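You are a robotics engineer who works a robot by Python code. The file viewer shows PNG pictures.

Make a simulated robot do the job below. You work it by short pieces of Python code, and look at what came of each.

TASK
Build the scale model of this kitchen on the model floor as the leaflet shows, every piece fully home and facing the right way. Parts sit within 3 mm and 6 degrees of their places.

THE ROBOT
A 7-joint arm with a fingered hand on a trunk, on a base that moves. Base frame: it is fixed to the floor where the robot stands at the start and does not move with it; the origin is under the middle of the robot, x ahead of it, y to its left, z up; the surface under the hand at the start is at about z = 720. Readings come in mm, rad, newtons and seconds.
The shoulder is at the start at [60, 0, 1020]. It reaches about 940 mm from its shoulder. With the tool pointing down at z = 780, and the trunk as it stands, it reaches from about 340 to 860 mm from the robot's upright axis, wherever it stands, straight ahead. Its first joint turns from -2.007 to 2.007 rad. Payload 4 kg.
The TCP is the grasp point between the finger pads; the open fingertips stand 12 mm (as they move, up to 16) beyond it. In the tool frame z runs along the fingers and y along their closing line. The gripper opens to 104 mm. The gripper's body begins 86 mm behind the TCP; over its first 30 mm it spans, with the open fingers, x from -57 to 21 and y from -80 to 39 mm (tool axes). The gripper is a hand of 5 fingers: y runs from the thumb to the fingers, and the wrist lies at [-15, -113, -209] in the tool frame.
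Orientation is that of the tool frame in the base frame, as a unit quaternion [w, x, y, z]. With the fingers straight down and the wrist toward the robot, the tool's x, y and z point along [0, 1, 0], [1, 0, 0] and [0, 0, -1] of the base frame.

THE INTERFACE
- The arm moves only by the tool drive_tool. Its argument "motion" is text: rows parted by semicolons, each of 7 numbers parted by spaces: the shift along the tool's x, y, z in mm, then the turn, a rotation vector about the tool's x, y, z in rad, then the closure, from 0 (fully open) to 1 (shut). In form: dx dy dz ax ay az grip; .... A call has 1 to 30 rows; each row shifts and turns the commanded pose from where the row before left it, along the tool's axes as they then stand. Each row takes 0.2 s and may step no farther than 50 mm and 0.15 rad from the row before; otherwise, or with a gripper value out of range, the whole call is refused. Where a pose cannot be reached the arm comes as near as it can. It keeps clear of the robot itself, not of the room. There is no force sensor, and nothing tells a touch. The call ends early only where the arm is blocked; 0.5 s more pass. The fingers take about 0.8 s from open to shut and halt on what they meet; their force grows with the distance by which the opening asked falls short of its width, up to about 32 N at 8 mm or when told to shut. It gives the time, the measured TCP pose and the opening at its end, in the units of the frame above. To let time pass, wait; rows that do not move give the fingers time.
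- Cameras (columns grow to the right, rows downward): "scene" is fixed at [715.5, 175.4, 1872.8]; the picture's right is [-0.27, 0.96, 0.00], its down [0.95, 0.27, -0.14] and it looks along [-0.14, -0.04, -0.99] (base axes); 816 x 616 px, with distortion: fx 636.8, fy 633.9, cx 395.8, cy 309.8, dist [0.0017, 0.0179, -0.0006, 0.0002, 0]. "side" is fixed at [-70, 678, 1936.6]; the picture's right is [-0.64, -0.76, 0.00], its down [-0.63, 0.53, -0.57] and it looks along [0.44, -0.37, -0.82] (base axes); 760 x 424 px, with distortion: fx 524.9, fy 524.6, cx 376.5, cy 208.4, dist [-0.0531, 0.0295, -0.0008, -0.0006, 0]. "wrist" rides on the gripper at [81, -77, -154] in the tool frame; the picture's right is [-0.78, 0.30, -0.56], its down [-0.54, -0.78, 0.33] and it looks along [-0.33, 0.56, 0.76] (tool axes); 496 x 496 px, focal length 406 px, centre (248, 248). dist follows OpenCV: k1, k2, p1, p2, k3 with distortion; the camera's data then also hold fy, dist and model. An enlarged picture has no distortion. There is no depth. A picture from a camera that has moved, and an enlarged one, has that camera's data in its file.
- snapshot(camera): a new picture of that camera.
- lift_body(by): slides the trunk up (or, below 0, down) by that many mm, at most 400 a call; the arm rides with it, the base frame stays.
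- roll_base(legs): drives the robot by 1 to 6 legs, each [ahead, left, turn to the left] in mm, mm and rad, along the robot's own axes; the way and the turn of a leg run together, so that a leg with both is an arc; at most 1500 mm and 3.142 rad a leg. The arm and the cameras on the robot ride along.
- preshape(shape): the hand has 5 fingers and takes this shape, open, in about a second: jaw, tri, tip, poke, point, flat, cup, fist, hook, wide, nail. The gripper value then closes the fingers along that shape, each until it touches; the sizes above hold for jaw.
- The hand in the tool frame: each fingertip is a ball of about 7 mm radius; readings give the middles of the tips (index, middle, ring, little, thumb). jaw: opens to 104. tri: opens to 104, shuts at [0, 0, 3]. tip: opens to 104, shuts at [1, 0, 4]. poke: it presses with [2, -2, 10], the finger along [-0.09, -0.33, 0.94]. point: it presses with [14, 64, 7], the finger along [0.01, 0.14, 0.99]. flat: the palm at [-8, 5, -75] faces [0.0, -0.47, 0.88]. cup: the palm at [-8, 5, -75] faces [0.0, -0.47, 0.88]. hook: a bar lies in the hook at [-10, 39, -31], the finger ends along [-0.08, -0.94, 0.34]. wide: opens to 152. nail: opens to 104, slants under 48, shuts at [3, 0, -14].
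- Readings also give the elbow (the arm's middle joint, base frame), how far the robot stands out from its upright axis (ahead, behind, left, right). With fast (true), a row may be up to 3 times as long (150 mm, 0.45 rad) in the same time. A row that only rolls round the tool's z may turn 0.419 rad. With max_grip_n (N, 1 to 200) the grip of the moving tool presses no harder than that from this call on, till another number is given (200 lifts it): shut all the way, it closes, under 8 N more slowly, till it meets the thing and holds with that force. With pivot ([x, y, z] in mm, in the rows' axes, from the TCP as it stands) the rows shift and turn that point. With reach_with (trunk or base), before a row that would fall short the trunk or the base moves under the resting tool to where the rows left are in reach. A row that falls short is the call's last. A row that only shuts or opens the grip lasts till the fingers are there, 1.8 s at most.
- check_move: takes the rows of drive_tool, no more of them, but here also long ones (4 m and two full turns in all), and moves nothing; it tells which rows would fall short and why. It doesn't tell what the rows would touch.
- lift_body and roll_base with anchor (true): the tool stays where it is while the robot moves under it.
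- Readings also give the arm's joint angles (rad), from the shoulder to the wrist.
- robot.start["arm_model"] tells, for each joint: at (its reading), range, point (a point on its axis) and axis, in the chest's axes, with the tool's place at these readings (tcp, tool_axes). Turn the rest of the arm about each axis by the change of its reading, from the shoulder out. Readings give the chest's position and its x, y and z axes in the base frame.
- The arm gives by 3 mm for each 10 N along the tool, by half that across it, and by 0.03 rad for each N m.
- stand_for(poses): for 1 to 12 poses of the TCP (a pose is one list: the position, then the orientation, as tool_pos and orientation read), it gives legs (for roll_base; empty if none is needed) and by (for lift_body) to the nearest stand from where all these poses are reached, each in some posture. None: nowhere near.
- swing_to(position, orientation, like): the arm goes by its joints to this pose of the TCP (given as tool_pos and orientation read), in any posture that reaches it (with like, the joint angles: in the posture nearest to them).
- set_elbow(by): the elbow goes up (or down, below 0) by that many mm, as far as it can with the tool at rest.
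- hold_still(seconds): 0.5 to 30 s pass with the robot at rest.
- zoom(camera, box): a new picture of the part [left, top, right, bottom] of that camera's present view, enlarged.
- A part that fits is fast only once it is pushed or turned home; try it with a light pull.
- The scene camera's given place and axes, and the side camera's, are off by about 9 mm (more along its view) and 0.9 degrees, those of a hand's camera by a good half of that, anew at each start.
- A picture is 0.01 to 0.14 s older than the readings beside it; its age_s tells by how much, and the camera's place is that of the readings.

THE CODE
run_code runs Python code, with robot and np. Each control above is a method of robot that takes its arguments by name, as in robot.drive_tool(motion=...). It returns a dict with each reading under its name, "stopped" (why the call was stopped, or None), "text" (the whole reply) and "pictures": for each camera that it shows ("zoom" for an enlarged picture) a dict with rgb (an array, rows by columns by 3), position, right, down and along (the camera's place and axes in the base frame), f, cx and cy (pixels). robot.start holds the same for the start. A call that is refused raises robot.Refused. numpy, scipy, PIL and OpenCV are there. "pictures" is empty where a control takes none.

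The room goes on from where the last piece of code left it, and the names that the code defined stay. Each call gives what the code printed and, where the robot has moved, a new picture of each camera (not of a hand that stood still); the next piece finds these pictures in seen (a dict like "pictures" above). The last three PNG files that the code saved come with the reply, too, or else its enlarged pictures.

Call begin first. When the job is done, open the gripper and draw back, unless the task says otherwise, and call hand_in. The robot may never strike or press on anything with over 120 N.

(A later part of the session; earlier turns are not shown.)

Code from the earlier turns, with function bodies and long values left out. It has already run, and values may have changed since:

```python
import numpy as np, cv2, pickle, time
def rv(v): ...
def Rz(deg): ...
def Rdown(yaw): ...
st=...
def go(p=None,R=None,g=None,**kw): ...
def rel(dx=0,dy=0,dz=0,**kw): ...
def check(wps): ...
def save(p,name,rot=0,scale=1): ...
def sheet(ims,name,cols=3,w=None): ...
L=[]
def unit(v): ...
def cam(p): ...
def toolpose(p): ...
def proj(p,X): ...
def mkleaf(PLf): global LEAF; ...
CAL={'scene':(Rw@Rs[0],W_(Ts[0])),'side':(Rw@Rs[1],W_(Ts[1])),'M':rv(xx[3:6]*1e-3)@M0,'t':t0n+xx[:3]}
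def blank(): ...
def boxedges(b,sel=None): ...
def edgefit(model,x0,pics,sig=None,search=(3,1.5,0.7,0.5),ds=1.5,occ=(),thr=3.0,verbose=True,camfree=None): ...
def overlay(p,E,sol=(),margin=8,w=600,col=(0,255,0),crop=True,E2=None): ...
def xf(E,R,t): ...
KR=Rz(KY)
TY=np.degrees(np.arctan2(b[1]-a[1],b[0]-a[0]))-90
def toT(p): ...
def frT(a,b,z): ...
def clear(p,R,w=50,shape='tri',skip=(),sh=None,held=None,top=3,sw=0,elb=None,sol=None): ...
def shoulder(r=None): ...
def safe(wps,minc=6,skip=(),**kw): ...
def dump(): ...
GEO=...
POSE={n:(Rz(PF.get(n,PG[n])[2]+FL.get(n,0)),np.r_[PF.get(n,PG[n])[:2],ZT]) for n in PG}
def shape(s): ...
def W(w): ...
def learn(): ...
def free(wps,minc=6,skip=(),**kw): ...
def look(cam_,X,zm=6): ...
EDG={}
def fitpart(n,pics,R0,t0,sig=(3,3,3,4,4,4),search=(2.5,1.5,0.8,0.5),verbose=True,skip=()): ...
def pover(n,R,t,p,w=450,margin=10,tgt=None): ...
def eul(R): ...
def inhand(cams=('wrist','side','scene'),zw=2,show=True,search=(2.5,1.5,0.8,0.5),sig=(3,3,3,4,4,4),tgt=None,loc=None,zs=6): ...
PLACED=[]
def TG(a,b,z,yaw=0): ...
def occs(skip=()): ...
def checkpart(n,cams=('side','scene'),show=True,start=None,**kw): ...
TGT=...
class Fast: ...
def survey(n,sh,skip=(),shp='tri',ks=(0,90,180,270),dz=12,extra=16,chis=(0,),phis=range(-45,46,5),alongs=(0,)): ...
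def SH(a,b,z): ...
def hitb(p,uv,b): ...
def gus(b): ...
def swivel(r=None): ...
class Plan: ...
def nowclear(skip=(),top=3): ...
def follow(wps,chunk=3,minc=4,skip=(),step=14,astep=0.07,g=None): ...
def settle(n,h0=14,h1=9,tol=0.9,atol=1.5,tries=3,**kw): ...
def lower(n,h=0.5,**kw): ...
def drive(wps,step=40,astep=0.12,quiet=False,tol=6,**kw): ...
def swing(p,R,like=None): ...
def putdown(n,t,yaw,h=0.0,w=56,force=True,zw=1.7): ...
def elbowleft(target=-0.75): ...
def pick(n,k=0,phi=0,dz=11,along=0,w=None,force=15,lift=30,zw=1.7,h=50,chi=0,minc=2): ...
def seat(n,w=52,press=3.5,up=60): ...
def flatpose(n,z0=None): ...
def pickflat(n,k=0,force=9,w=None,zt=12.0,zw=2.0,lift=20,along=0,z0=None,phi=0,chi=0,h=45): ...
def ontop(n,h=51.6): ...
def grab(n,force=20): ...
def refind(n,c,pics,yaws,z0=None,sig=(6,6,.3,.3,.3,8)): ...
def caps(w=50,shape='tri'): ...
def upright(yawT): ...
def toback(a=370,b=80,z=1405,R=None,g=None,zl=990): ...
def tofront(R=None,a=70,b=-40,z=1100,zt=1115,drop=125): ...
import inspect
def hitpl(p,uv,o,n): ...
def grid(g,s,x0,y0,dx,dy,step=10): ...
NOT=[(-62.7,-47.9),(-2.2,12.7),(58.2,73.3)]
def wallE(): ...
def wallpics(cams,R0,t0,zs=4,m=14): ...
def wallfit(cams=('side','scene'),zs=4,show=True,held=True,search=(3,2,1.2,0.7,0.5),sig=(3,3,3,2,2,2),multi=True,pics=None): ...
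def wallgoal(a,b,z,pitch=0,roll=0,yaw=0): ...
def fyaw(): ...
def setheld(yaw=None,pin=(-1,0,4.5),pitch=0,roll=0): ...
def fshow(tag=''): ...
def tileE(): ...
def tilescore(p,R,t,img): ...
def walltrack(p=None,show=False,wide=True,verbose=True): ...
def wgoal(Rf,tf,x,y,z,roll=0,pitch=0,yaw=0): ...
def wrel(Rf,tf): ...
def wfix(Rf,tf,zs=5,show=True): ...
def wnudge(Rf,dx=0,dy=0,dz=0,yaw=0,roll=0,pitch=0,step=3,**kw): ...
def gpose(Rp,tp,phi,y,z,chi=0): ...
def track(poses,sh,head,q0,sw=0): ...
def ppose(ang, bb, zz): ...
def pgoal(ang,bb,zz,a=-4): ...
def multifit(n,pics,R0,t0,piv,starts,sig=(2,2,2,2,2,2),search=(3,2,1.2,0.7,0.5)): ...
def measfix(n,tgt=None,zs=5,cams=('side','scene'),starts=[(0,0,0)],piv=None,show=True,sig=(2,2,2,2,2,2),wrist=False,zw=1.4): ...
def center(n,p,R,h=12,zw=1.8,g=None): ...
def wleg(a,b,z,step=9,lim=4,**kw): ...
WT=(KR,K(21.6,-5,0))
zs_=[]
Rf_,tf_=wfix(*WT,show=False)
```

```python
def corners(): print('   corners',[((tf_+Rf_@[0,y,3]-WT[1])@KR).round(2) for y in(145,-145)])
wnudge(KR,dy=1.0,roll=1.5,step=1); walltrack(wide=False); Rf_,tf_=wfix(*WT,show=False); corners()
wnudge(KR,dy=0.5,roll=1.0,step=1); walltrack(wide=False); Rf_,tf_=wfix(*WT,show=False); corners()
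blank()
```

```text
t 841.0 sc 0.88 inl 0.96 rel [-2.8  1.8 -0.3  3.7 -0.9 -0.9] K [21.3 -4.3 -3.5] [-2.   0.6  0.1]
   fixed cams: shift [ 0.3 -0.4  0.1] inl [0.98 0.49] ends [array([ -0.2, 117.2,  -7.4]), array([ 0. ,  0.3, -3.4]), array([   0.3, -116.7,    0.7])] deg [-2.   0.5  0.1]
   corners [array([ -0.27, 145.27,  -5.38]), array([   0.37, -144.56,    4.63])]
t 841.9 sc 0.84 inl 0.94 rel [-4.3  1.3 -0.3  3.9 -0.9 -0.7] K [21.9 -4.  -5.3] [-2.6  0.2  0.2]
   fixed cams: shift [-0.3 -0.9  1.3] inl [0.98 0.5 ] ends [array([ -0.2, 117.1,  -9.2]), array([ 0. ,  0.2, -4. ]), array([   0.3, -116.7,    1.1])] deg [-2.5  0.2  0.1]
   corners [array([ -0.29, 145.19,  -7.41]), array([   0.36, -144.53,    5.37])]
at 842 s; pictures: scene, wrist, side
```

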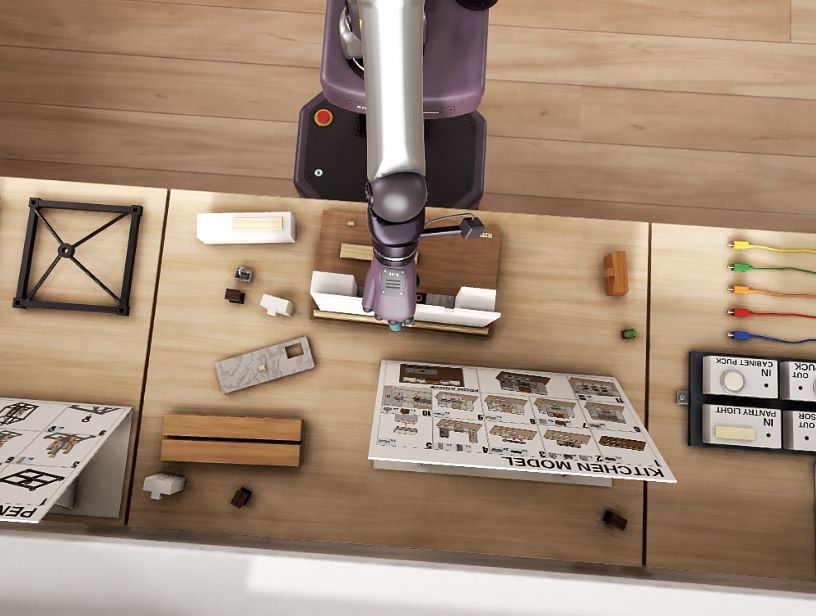

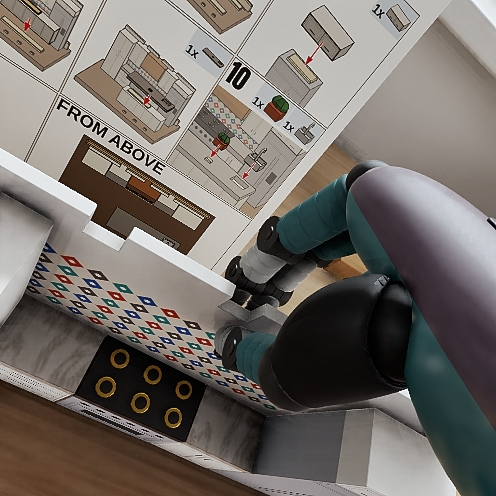

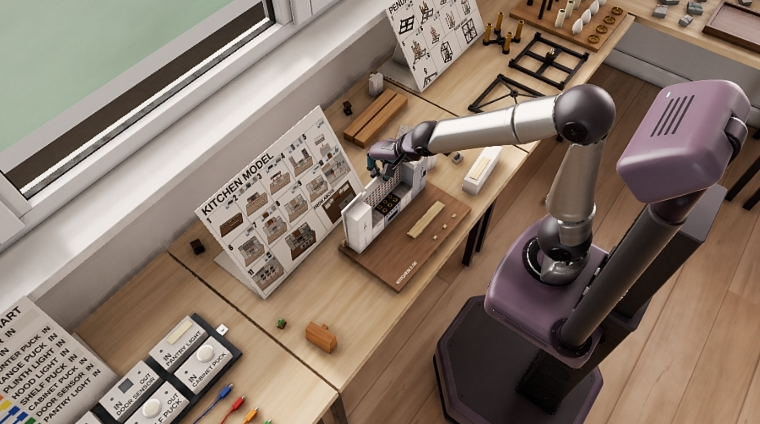

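```python
wnudge(KR,dz=-3.5,dy=-0.8,step=1.5); walltrack(wide=False); Rf_,tf_=wfix(*WT,show=False); corners()
wnudge(KR,dz=-3.5,dy=-3.0,step=1.5); walltrack(wide=False); Rf_,tf_=wfix(*WT,show=False); corners()
wnudge(KR,dz=-3.0,dy=-2.8,step=1.5); walltrack(wide=False); Rf_,tf_=wfix(*WT,show=True); corners()
```

```text
t 842.6 sc 0.85 inl 0.94 rel [-4.   1.4 -0.3  3.8 -0.9 -0.8] K [21.9 -3.8 -6.1] [-2.2  0.4  0.3]
   fixed cams: shift [-0.5 -1.   0.4] inl [0.97 0.48] ends [array([ -0.3, 117.2, -10.2]), array([-0. ,  0.3, -5.8]), array([   0.3, -116.6,   -1.3])] deg [-2.2  0.2  0.1]
   corners [array([ -0.36, 145.29,  -8.28]), array([   0.33, -144.5 ,    2.77])]
t 843.7 sc 0.86 inl 0.94 rel [-2.3  1.6 -0.4  3.  -0.9 -0.9] K [ 20.7  -3.6 -10.5] [-0.5  0.5  0. ]
   fixed cams: shift [ 0.7 -0.9  0.3] inl [0.97 0.47] ends [array([ -0.3, 117.4, -11.2]), array([ -0.3,   0.4, -10.2]), array([  -0.3, -116.6,   -9.3])] deg [-0.5  0.5 -0. ]
   corners [array([ -0.23, 145.43,  -8.42]), array([  -0.28, -144.56,   -6.03])]
t 844.7 sc 0.85 inl 0.94 rel [-1.8  1.5 -0.6  3.2 -0.9 -1.1] K [ 20.1  -4.9 -11.4] [ 0.   0.4 -0. ]
   fixed cams: shift [ 1.2  0.1 -0.5] inl [0.96 0.54] ends [array([ -0.1, 117.3, -11.8]), array([ -0.2,   0.3, -11.9]), array([  -0.2, -116.7,  -12. ])] deg [ 0.   0.3 -0. ]
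   corners [array([ -0.12, 145.26,  -8.77]), array([  -0.21, -144.74,   -8.98])]
at 845 s; pictures: scene, wrist, side, a.png
```

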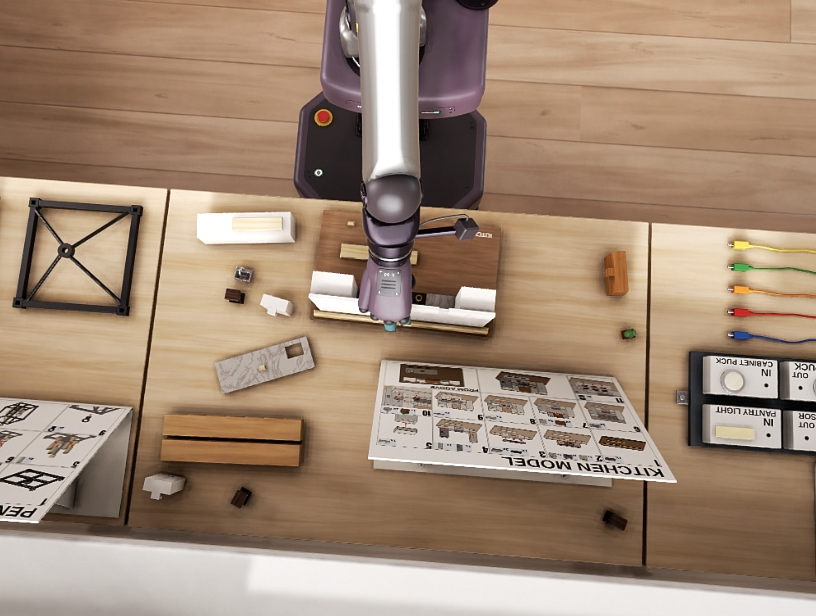

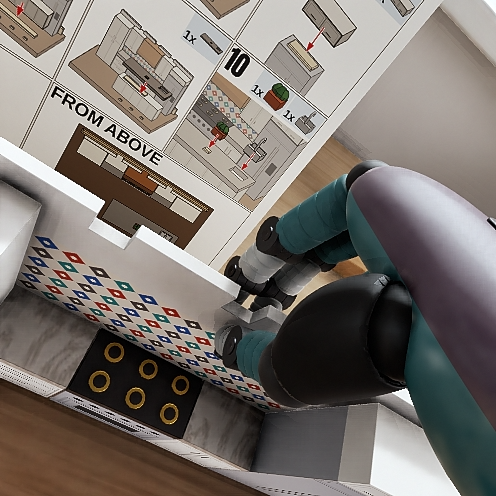

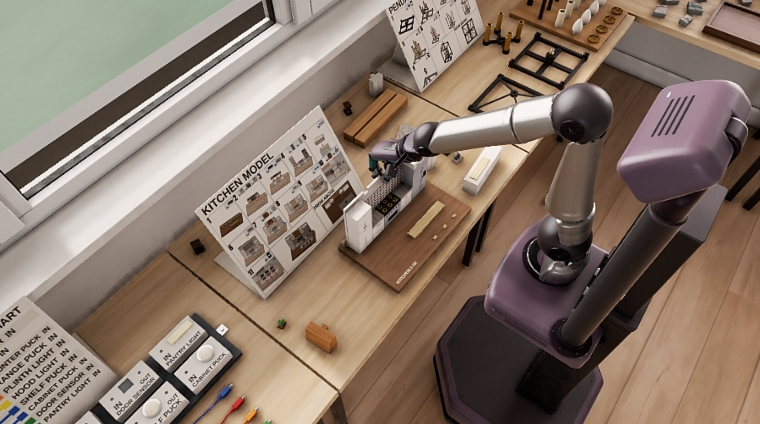

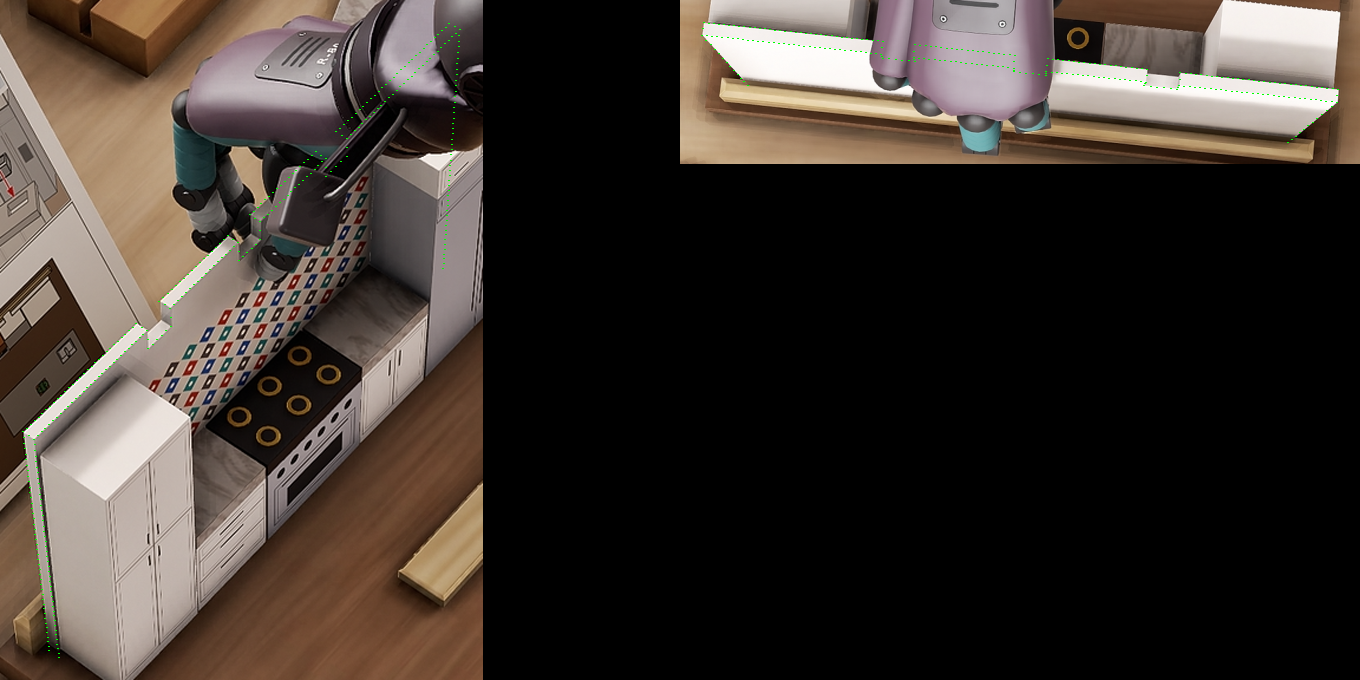

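```python
wnudge(KR,dz=-3,step=1.5); walltrack(wide=False); Rf_,tf_=wfix(*WT,show=False); corners()
wnudge(KR,dz=2,dx=-0.5)
go(g=W(30),quiet=True); st.held=None; POSE['wall']=(Rf_,tf_)
rel(dz=50,step=10,quiet=True); learn()
free([(frT(600,-160,1000),Rdown(TY),W(40))],minc=10)
Rf_,tf_=wfix(*WT,show=True); corners(); POSE['wall']=(Rf_,tf_); TGT['wall']=TG(21.6,-5,-12)
for n in['pantry','cabB','ct1','cook','ct2','fridge','ofc']:
    old=POSE[n]; checkpart(n,show=False,sig=(1.5,1.5,1.5,2,2,2),verbose=False); POSE[n]=old
```

```text
t 845.3 sc 0.82 inl 0.93 rel [-1.9  2.  -0.6  3.3 -0.8 -1.7] K [ 21.4  -4.3 -10.2] [0.1 0.6 0. ]
   fixed cams: shift [-0.1 -0.2 -1.3] inl [0.97 0.48] ends [array([ -0.3, 117.5, -11.4]), array([ -0.3,   0.5, -11.5]), array([  -0.3, -116.5,  -11.6])] deg [ 0.1  0.7 -0. ]
   corners [array([ -0.22, 145.45,  -8.33]), array([  -0.32, -144.55,   -8.66])]
clear [(25.8, 'wall/hand'), (51.9, 'ofc/hand'), (69.3, 'fridge/hand')]
 t=850 pos [621.3 -30.  999.1] err [ 0.96 -2.01 -0.9 ] aerr [0.22 0.27 0.08] yaw 12.4 w 38.2 q [ 0.19  0.12 -0.2   1.75  0.39  0.7  -0.59] 
   fixed cams: shift [1.2 0.  0.1] inl [0.96 0.55] ends [array([ -0.4, 117.4, -11.3]), array([ -0.4,   0.4, -11.4]), array([  -0.4, -116.6,  -11.5])] deg [ 0.   1.5 -0. ]
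   corners [array([ -0.29, 145.42,  -8.31]), array([  -0.31, -144.58,   -8.5 ])]
Traceback (most recent call last):
  File "code158", line 8, in <module>
    old=POSE[n]; checkpart(n,show=False,sig=(1.5,1.5,1.5,2,2,2),verbose=False); POSE[n]=old
                 ~~~~~~~~~^^^^^^^^^^^^^^^^^^^^^^^^^^^^^^^^^^^^^^^^^^^^^^^^^^^^
TypeError: corners() takes 0 positional arguments but 1 was given
at 850 s; pictures: scene, wrist, side, a.png
```

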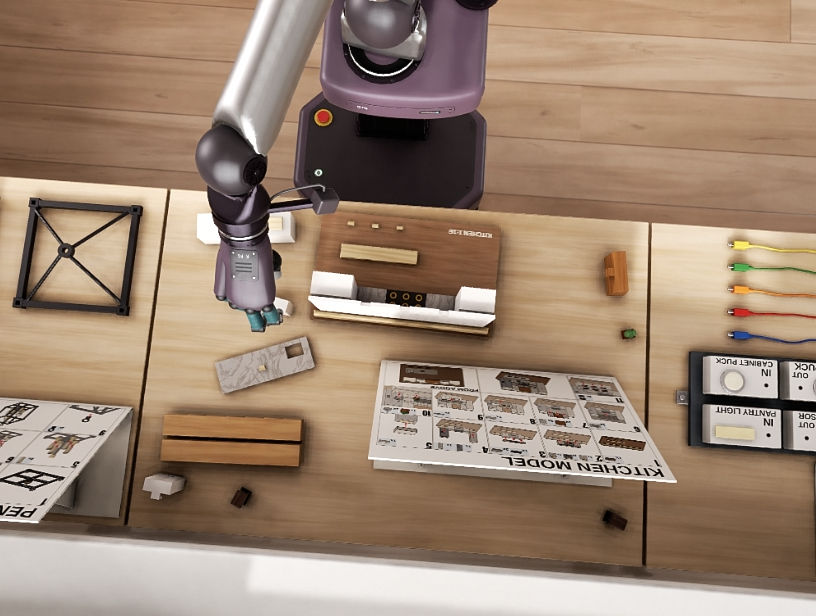

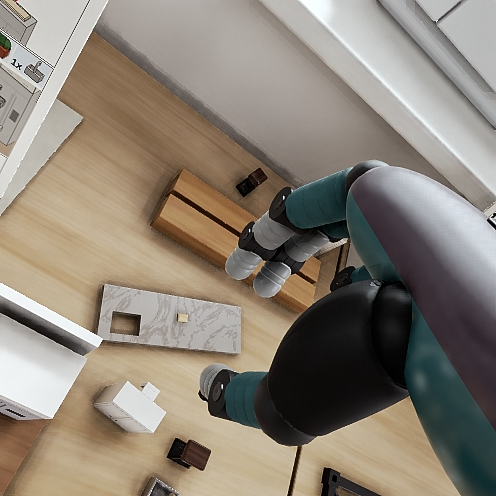

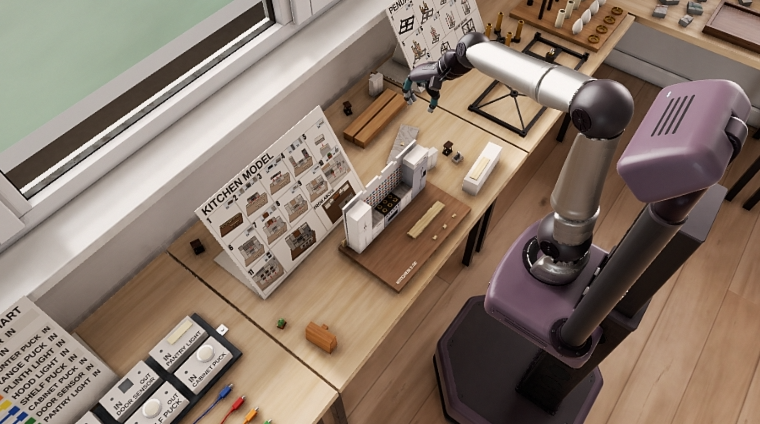

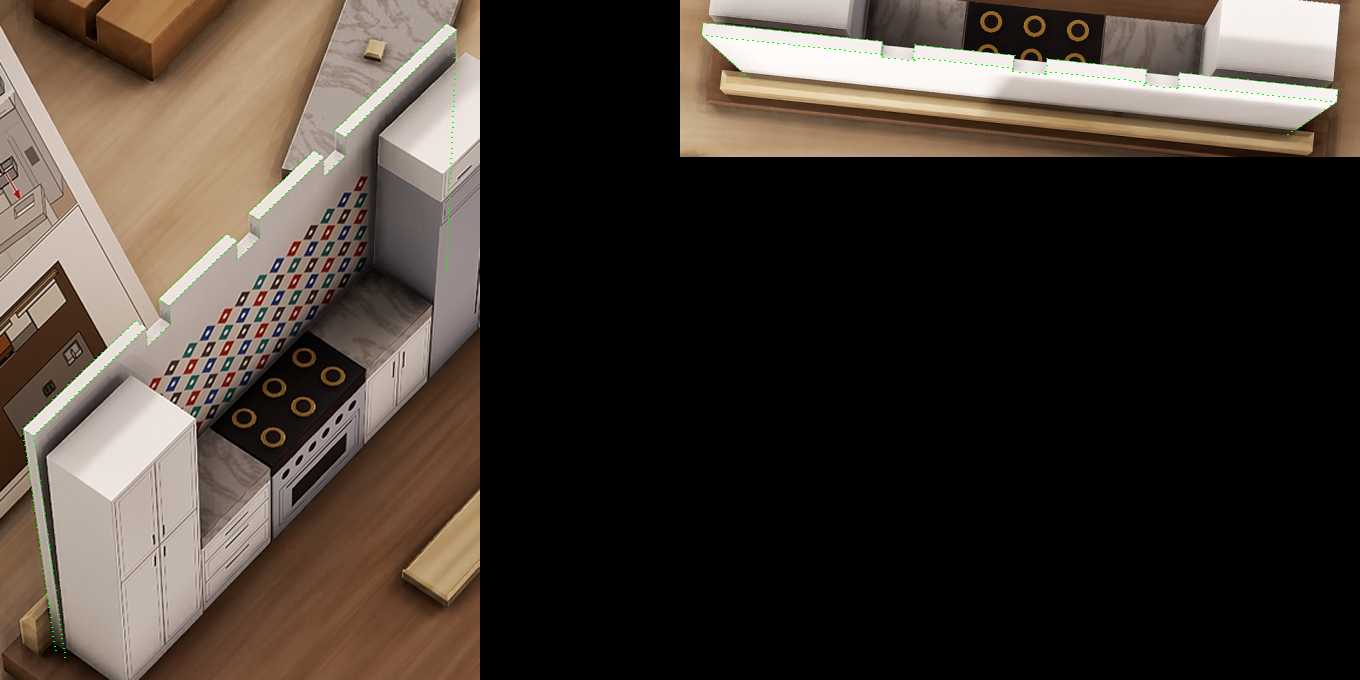

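```python
import re,glob,ast
for fn in sorted(glob.glob('lib*.py')):
    s=open(fn).read(); tree=ast.parse(s)
    for nd in tree.body:
        if isinstance(nd,ast.FunctionDef) and nd.name in('corners','center','track','grid','hitpl','up','seq','sol','like','pre','keep','best','old','img','col','gr'):
            print(fn,nd.name)
            if nd.name=='corners': exec(ast.get_source_segment(s,nd))
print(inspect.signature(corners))
if 'wall' not in PLACED: PLACED.append('wall')
for n in['pantry','cabB','ct1','cook','ct2','fridge','ofc']:
    old=POSE[n]; checkpart(n,show=False,sig=(1.5,1.5,1.5,2,2,2),verbose=False); POSE[n]=old
dump(); print(PLACED, GEO['up1'],GEO['hood'],GEO['up2']); blank()
```

```text
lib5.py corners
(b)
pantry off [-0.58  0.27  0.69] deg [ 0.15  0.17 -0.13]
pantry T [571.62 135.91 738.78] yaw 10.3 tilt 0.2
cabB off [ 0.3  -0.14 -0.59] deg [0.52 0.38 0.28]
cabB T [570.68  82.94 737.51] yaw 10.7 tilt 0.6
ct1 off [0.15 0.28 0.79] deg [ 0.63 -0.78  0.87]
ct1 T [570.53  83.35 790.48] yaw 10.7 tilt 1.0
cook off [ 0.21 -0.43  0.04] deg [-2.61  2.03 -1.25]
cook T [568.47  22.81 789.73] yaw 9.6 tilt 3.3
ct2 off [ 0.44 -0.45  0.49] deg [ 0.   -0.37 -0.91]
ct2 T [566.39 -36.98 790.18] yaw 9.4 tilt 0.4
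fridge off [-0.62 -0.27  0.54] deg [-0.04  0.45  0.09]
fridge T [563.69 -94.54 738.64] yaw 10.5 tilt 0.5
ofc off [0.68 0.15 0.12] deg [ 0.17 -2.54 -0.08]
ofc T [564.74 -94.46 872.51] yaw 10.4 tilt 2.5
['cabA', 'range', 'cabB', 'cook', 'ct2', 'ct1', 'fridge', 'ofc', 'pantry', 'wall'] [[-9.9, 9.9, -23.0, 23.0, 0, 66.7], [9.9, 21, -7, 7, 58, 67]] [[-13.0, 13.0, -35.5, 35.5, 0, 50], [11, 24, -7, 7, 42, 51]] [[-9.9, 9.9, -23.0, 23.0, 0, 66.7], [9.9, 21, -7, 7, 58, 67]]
at 850 s; pictures: none, as the robot has not moved
```

```python
c1=POSE['up1'][1]+[0,0,40]; c2=POSE['up2'][1]+[0,0,40]; c3=POSE['hood'][1]+[0,0,30]
def crop(p,X,r):
    u,v=proj(p,X)[0]; R,t=cam(p); s=r*p['f']/((X-t)@R[:,2]); x0,y0=int(max(0,u-s)),int(max(0,v-s)); im=p['rgb'][y0:int(v+s),x0:int(u+s)]
    return cv2.resize(im,None,fx=450/(2*s),fy=450/(2*s),interpolation=cv2.INTER_CUBIC)
ims=[crop(look('wrist',c1,5),c1,48),crop(look('scene',c1,6),c1,48),crop(look('side',c2,6),c2,48),crop(look('scene',c2,6),c2,48),crop(look('side',c3,6),c3,55),crop(look('scene',c3,6),c3,55)]
sheet(ims,'a.png')
print([ (type(l), l['rgb'].shape if isinstance(l,dict) else None) for l in L])
pl=LEAF[0]; print(pl)
```

```text
[(<class 'dict'>, (992, 992, 3)), (<class 'dict'>, (1488, 1488, 3)), (<class 'dict'>, (1488, 1488, 3))]
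(array([712.23, 573.33, 985.72]), array([ 0.21, -0.98, -0.  ]), array([-0.49, -0.1 , -0.87]), 425, 300)
at 850 s; pictures: a.png
```

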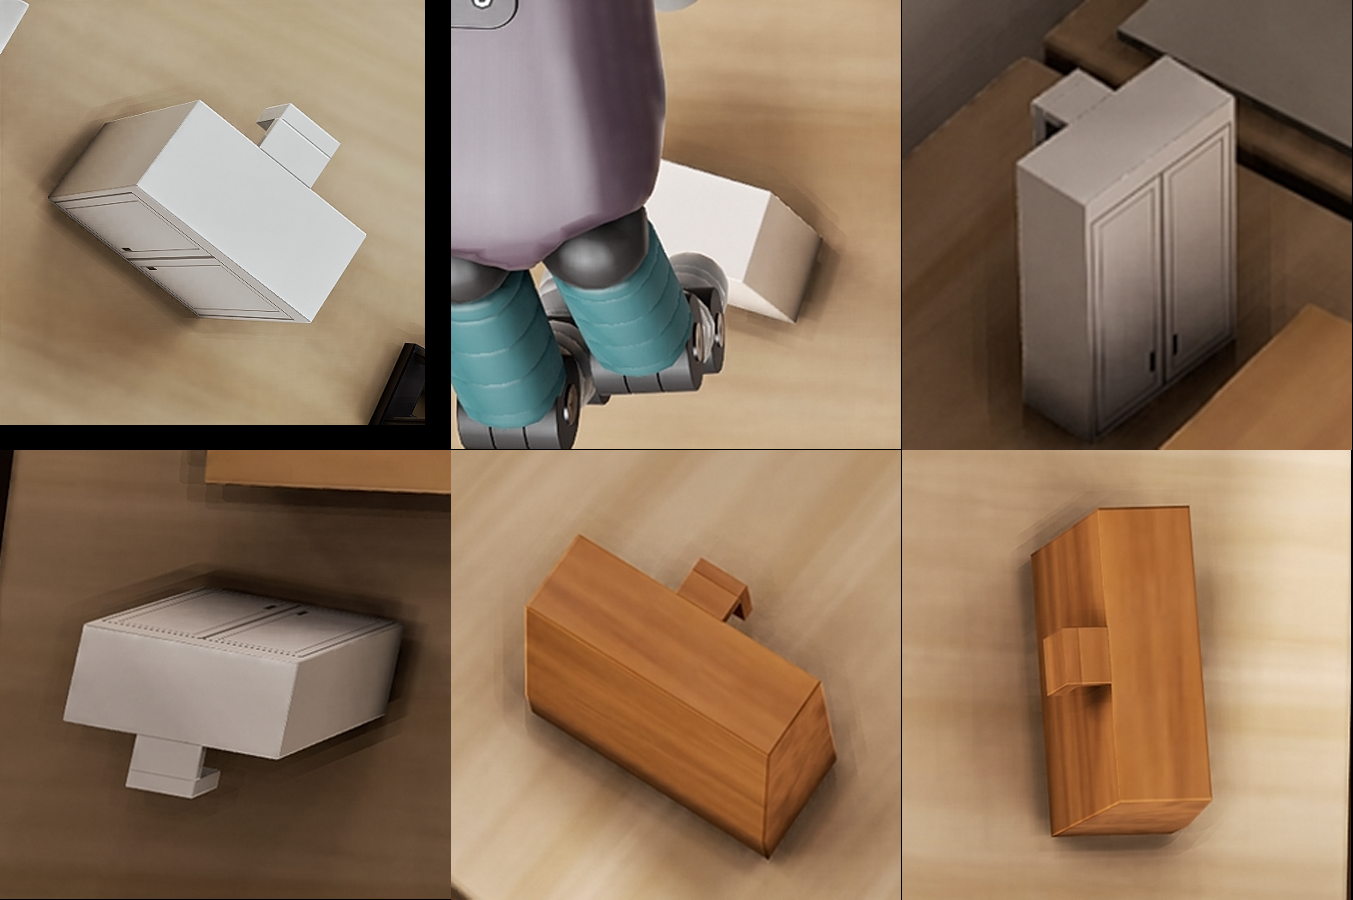

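```python
U=[look('wrist',c1,5)]
Rv=Rdown(TY+10)@rv([0,np.radians(-30),0]); print(toT(Rv[:,2]),toT(Rv@[81,-77,-154]))
def camat(X,R,d):
    """tool pose putting the wrist camera d from X along a free part of its view"""
    Rc=R@CAL['M']; ray_=Rc@unit([-0.25,0.15,1]); return X-ray_*d-R@CAL['t']
for Rv,d in [(Rdown(TY+100)@rv([np.radians(-20),0,0]),330),(Rdown(TY+60),260)]:
    P_=camat(c1,Rv,d); print(toT(P_),clear(P_,Rv,40,sh=shoulder()),toT(P_+Rv@CAL['t']))
P_=frT(610,-330,830); Rv=Rdown(TY+85); print(clear(P_,Rv,40,sh=shoulder()),toT(P_+Rv@CAL['t']))
blank()
```

```text
[ 0.09 -0.49 -0.87] [-101.38  131.54   92.87]
[ 606.8  -289.71  885.81] [(103.9, 'up1/hand'), (109.0, 'stool1/hand'), (119.2, 'wall/hand')] [ 551.24 -423.23 1003.86]
[ 595.72 -228.11  844.72] [(46.6, 'up1/hand'), (55.0, 'wall/hand'), (58.6, 'ofc/hand')] [ 491.19 -253.35  997.33]
[(60.5, 'stool1/hand'), (77.8, 'up1/hand'), (98.2, 'sink/hand')] [ 525.93 -397.05  982.6 ]
at 850 s; pictures: none, as the robot has not moved
```

```python
Rv=Rdown(TY+100)@rv([np.radians(-35),0,0]); P_=camat(c1,Rv,320); print(toT(P_),clear(P_,Rv,40,sh=shoulder()),toT(P_+Rv@CAL['t']))
wps=[(frT(590,-240,960),Rdown(TY+50),st.g),(P_,Rv,st.g)]
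r=check(wps)
if 'every row' in r['text']:
    free(wps,minc=20); U.append(look('wrist',c1,3.5)); U.append(look('wrist',POSE['stool1'][1]+[0,0,20],4)); U.append(look('wrist',POSE['sink'][1]+[0,0,10],4))
    sheet(U[1:],'a.png'); VIEW_stool1=[U[2]]; VIEW_sink=[U[3]]; U=U[:2]
```

```text
[ 612.65 -310.44  853.07] [(np.float64(-109.50019679534967), 'reach')] [ 561.68 -469.97  935.56]
would fall short: row 5 (row 5: joint 6 at its end (1 is at the shoulder); short by 26.0 mm and 0.209 rad; no clear posture reaches the last pose from here; it does with the base 0.0 mm ahead and -100.0 to the left; it does with the tool turned by [0.157, -0.401, -0.297] rad about the base axes; with reach_with the robot looks for a place from which the rows are in reach)
fingertips at the last pose, as now bent (base frame): [[648.0, -153.0, 866.0], [664.0, -147.0, 866.0], [703.0, -198.0, 895.0], [715.0, -198.0, 899.0], [673.0, -192.0, 835.0]]
at 850 s; pictures: scene, wrist, side
```

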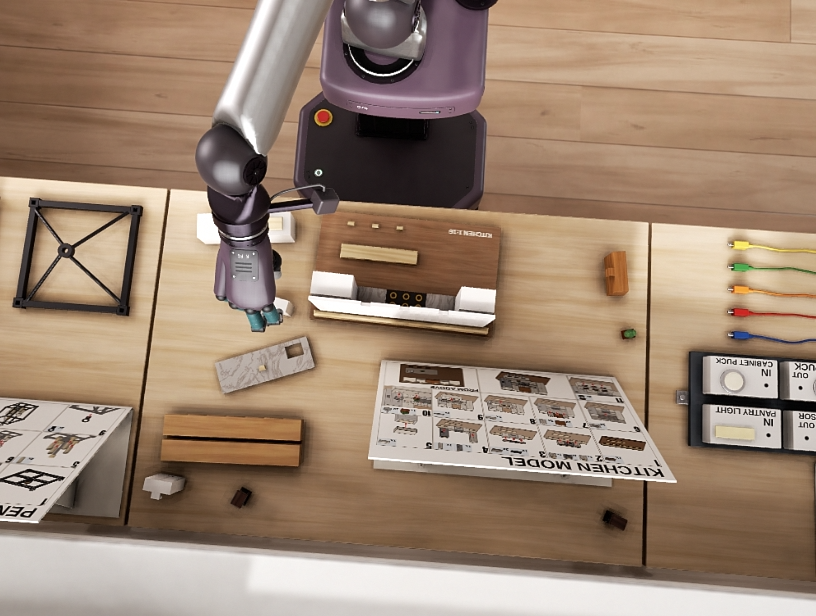

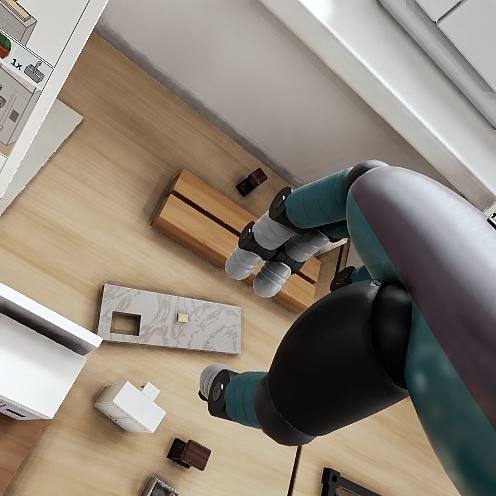

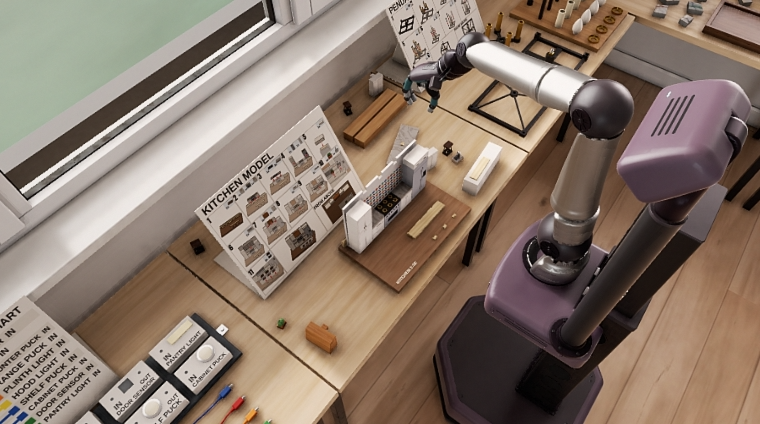

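```python
Rv=Rdown(TY+75)@rv([np.radians(-12),0,0]); Rc=Rv@CAL['M']
P_=c1-(Rc@unit([-0.25,-0.2,1]))*290-Rv@CAL['t']; print(toT(P_),clear(P_,Rv,40,sh=shoulder()),toT(P_+Rv@CAL['t']))
wps=[(frT(590,-240,960),Rdown(TY+40),st.g),(P_,Rv,st.g)]
r=check(wps)
if 'every row' in r['text']:
    free(wps,minc=20); U.append(look('wrist',c1,3.5)); U.append(look('wrist',POSE['stool1'][1]+[0,0,20],3)); U.append(look('wrist',POSE['sink'][1]+[0,0,10],3))
    sheet(U[1:],'a.png'); VIEW_stool1=[U[2]]; VIEW_sink=[U[3]]; U=U[:2]
```

```text
[ 619.69 -332.04  815.37] [(59.0, 'stool1/hand'), (78.7, 'up1/hand'), (79.2, 'table/hand')] [ 517.47 -412.56  949.22]
every row is in reach
fingertips at the last pose, as now bent (base frame): [[669.0, -165.0, 817.0], [687.0, -165.0, 817.0], [701.0, -212.0, 869.0], [712.0, -214.0, 875.0], [675.0, -219.0, 807.0]]
clear [(59.0, 'stool1/hand'), (76.8, 'up1/hand'), (79.2, 'table/hand'), (86.8, 'wall/hand')]
 t=854 pos [ 676.5 -192.4  813.9] err [ 0.14 -0.56 -1.47] aerr [ 0.06 -0.08  0.11] yaw 87.5 w 38.2 q [ 0.75  1.09 -0.06  0.87  0.77  1.68 -2.21]
at 853 s; pictures: scene, wrist, side, a.png
```

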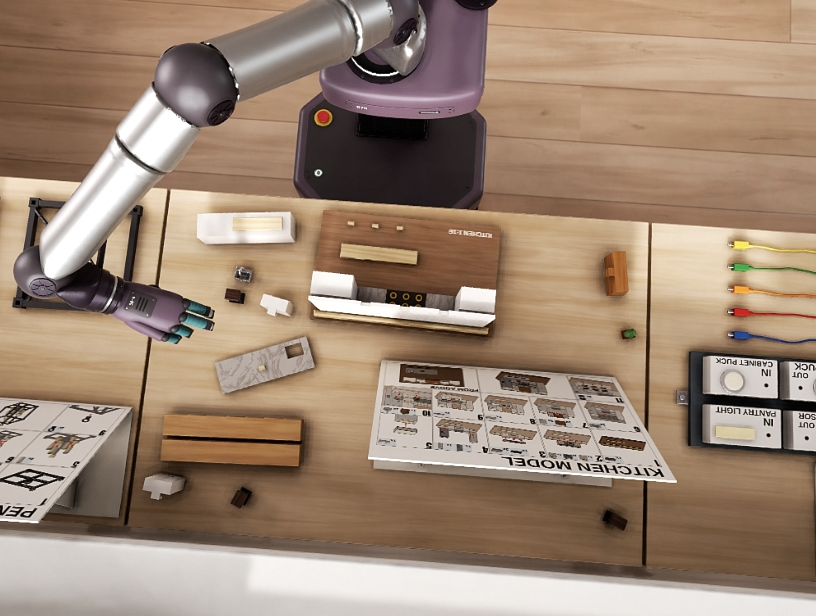

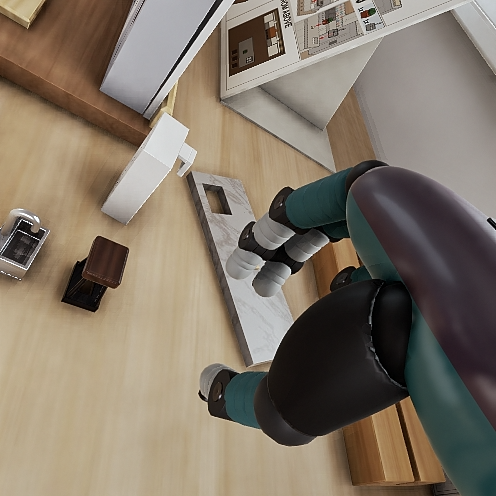

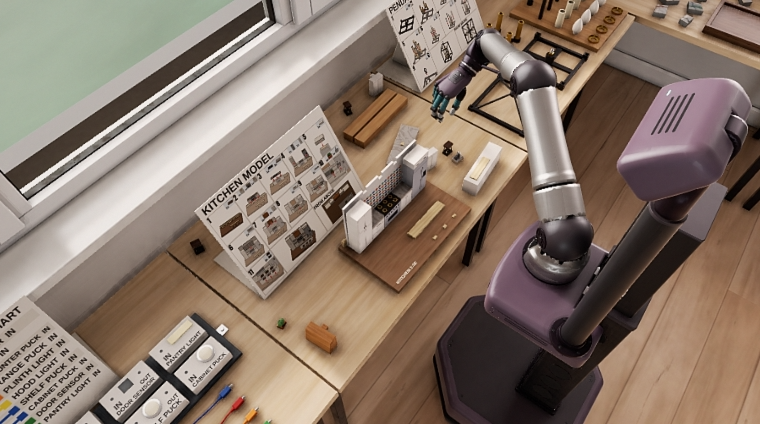

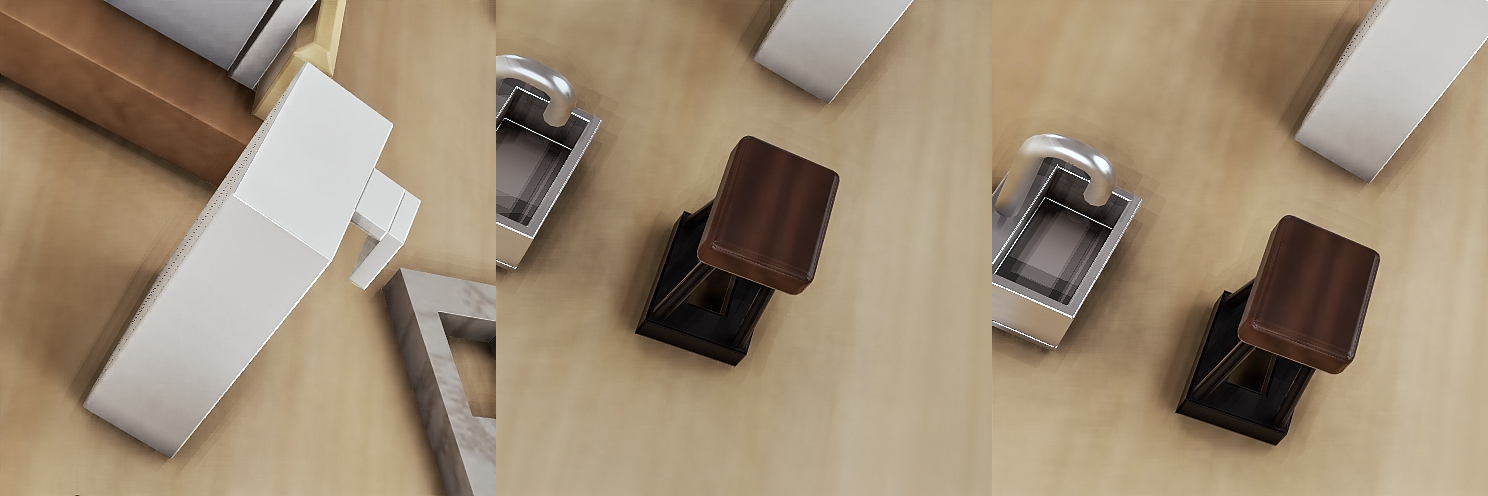

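```python
def hookboxes(x0,top,hw,gap,lt,bt,ll):
    return [[x0,x0+gap,-hw,hw,top-bt,top],[x0+gap,x0+gap+lt,-hw,hw,top-ll,top]]
def hookedges(B):
    a,b=B; E=[]
    for y in a[2:4]:
        P=[(a[0],y,a[5]),(b[1],y,b[5]),(b[1],y,b[4]),(b[0],y,b[4]),(b[0],y,a[4]),(a[0],y,a[4])]
        E+=[(P[i],P[i+1]) for i in range(5)]
    E+=[((x,a[2],z),(x,a[3],z)) for x,z in[(b[1],b[5]),(b[1],b[4]),(b[0],b[4])]]
    return E
R0,t0=POSE['up1']
sc_=look('scene',c1,6); sd_=look('side',c1,6)
def m(x):
    R=Rz(x[2])@R0; t=t0+[x[0],x[1],0]; body=[-x[3],x[3],-x[4],x[4],0,x[5]]; H=hookboxes(x[3],x[5]+x[6],x[7],x[8],x[9],x[10],x[11])
    return xf(np.array(list(boxedges(body))+hookedges(H),float),R,t),[(R,t,b_) for b_ in[body]+H]
x0=np.array([0,0,0,9.9,23,66.7,0,7,7,4,4,16.])
# first let each wrist picture absorb its own offset
for p_ in U:
    p_.pop('Rt',None); R_,t_=fitpart('up1',[p_],R0,t0,sig=(2,2,2,.1,.1,.1),verbose=True); Rc,tc=cam(p_); p_['Rt']=(Rc,tc-(t_-t0))
x=edgefit(m,x0,U+[sc_],sig=[1,1,1,.5,.5,.7,2,1,1,1,1.5,3],search=(2,1.2,0.7,0.4),ds=0.8,occ=occs(('up1',)))
sheet([overlay(p_,*m(x),w=500) for p_ in U+[sc_]],'a.png'); XH=x
```

```text
fit [ 0.47 -1.76 -2.57  0.    0.06  0.14] sd [0.08 0.09 0.38 0.06 0.04 0.06] inl wr:231/250
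fit [-1.28 -2.    0.44 -0.03  0.07 -0.09] sd [0.04 0.35 0.26 0.08 0.04 0.05] inl wr:206/251
fit [ 0.03 -0.05 -0.05  9.91 22.95 66.76  0.06  7.06  7.08  3.62  2.75 14.48] sd [0.01 0.02 0.03 0.01 0.02 0.03 0.06 0.03 0.04 0.04 0.14 0.15] inl wr:379/405 wr:360/421 sc:379/424
at 853 s; pictures: a.png
```

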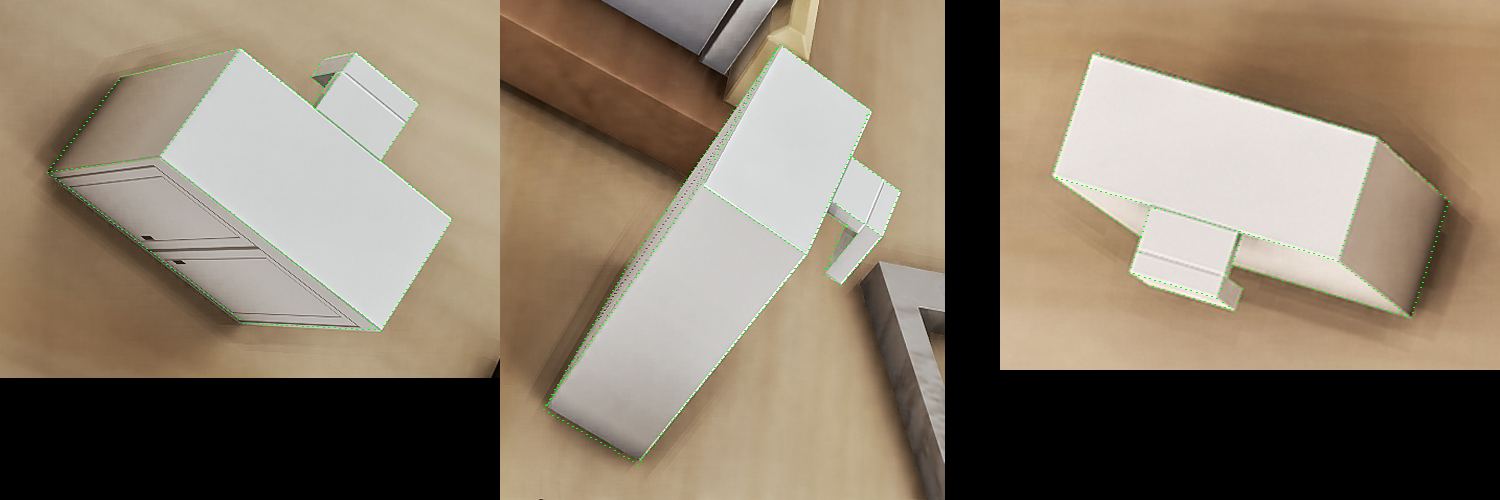

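```python
body=[-9.9,9.9,-23,23,0,66.75]; HK=hookboxes(9.9,66.8,7.05,7.1,3.6,2.9,14.5)
for n in('up1','up2'): GEO[n]=[body]+HK; EDG[n]=np.array(list(boxedges(body))+hookedges(HK),float)
POSE['up1']=(Rz(XH[2])@R0,t0+[XH[0],XH[1],0])
def hooktgt(n,b,pose=None):
    Rw_,tw_=pose or POSE['wall']; g=GEO[n]
    y=[(a_+b_)/2 for a_,b_ in NOT][b]
    return Rw_,tw_+Rw_@[-2.95-0.45-g[0][1],y,165.0-g[1][4]]
def hookgrasp(n,dz=7,phi=0,chi=0):
    Rp,tp=POSE[n]; g=GEO[n]; R=Rp@Rdown(0)@rv([0,np.radians(phi),0])@rv([np.radians(chi),0,0])
    return tp+Rp@[(g[0][0]+g[2][1])/2,0,g[2][5]-dz]-R@[0.7,0,3.8],R
free([(frT(590,-240,960),Rdown(TY),st.g)],minc=20,quiet=True); shape('tip')
pg,Rg_=hookgrasp('up1'); print(clear(pg,Rg_,46,'tip',sh=shoulder(),top=4))
free([(pg+[0,0,60],Rg_,W(46))],minc=10,quiet=True); free([(pg+[0,0,14],Rg_,W(46))],minc=2,step=15)
wp=look('wrist',c1,1.8); R_,t_=fitpart('up1',[wp],*POSE['up1'],sig=(2,2,2,.3,.3,.3)); d_=t_-POSE['up1'][1]; print(d_,(toolpose(wp)[0]-st.p))
save(pover('up1',R_,t_,wp,w=500,margin=25),'a.png'); print(np.array(st.r['fingertips']).tolist())
```

```text
clear [(62.3, 'stool1/hand'), (77.4, 'up1/hand'), (83.4, 'table/hand'), (111.0, 'wall/hand')]
[(7.2, 'up1/hand'), (36.2, 'ofc/hand'), (49.9, 'fridge/hand'), (51.0, 'wall/hand')]
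clear [(47.8, 'up1/hand'), (50.6, 'ofc/hand'), (55.1, 'fridge/hand'), (60.2, 'wall/hand')]
clear [(9.0, 'up1/hand'), (49.6, 'ofc/hand'), (50.1, 'fridge/hand')]
 t=860 pos [620.4 -76.  798.3] err [-0.09 -1.69  0.6 ] aerr [-0.   -0.16 -0.14] yaw -0.2 w 45.9 q [ 0.52  0.45  0.12  2.02  1.09  0.09 -1.27] 
fit [ 0.52  1.45 -0.4   0.21  0.4   0.05] sd [0.13 0.12 0.35 0.12 0.08 0.11] inl wr:219/244
[ 0.29  1.58 -0.4 ] [0.22 1.26 0.65]
[[0.0, 29.9, 4.5], [-9.1, -4.0, -47.0], [-24.6, -7.1, -55.9], [-35.6, -8.0, -62.4], [0.1, -31.3, 3.6]]
at 861 s; pictures: scene, wrist, side, a.png
```

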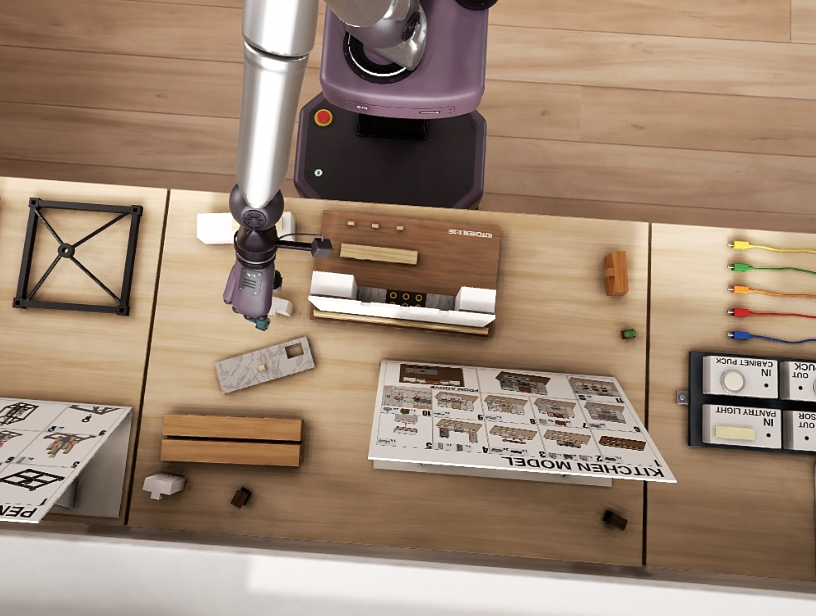

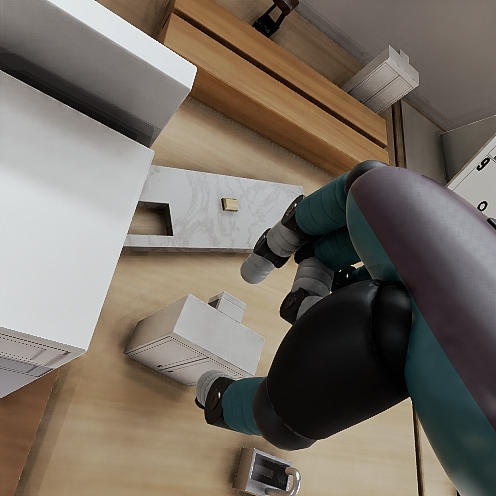

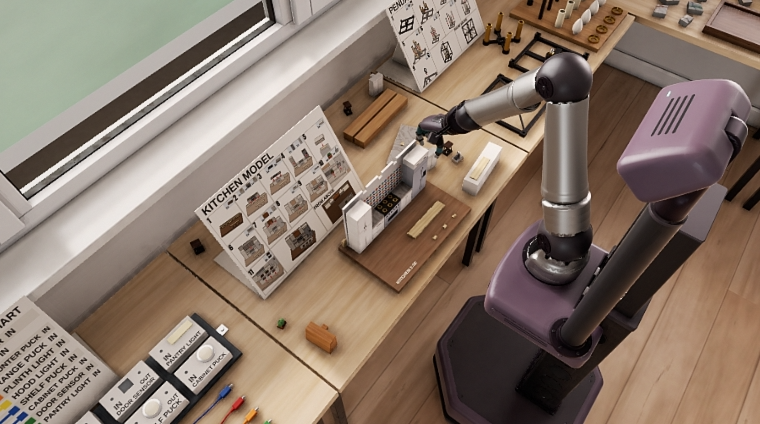

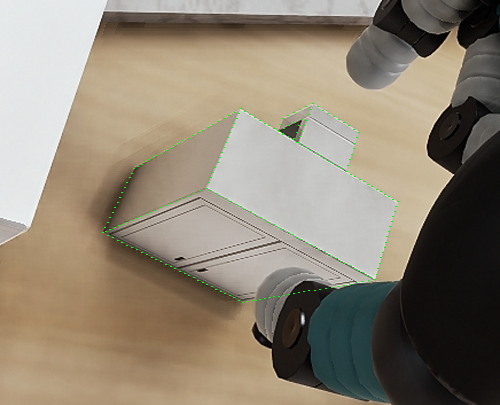

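```python
safe([(pg-[0,0,0.5],Rg_,W(44))],minc=2,step=6,quiet=True)
grab('up1',9); rel(dz=12,step=5,quiet=True); learn()
inhand(cams=('wrist',),zw=1.9,search=(4,2.5,1.5,0.8,0.5),sig=(4,4,4,6,6,6),show=False)
st.r=robot.hold_still(seconds=1.5)
inhand(cams=('wrist',),zw=1.9,search=(3,1.5,0.8,0.5),sig=(4,4,4,6,6,6))
print(eul(Rdown(0)@st.held[1]),st.held[2]+st.held[1]@[5.35,0,60])
```

```text
clear [(6.4, 'up1/hand'), (35.7, 'ofc/hand'), (49.9, 'fridge/hand')]
grip w 26.5 [[0.8, 18.2, 3.5], [-9.0, -4.6, -54.2], [-0.4, -21.6, 3.0]]
fit [-2.36  1.18  2.66 -0.92 -0.23  1.58] sd [0.22 0.17 0.54 0.13 0.16 0.14] inl wr:136/202
in hand: shift [ 0.64 -2.22 -2.66] turn [-0.23 -0.92 -1.59]
fit [-0.06  0.04  0.16 -0.07 -0.11 -0.06] sd [0.24 0.19 0.6  0.14 0.17 0.14] inl wr:138/203
in hand: shift [-0.    0.   -0.16] turn [-0.11 -0.07  0.06]
[-1.15 -0.17  1.66] [ 3.2  -2.11 -0.24]
at 867 s; pictures: scene, wrist, side, a.png
```

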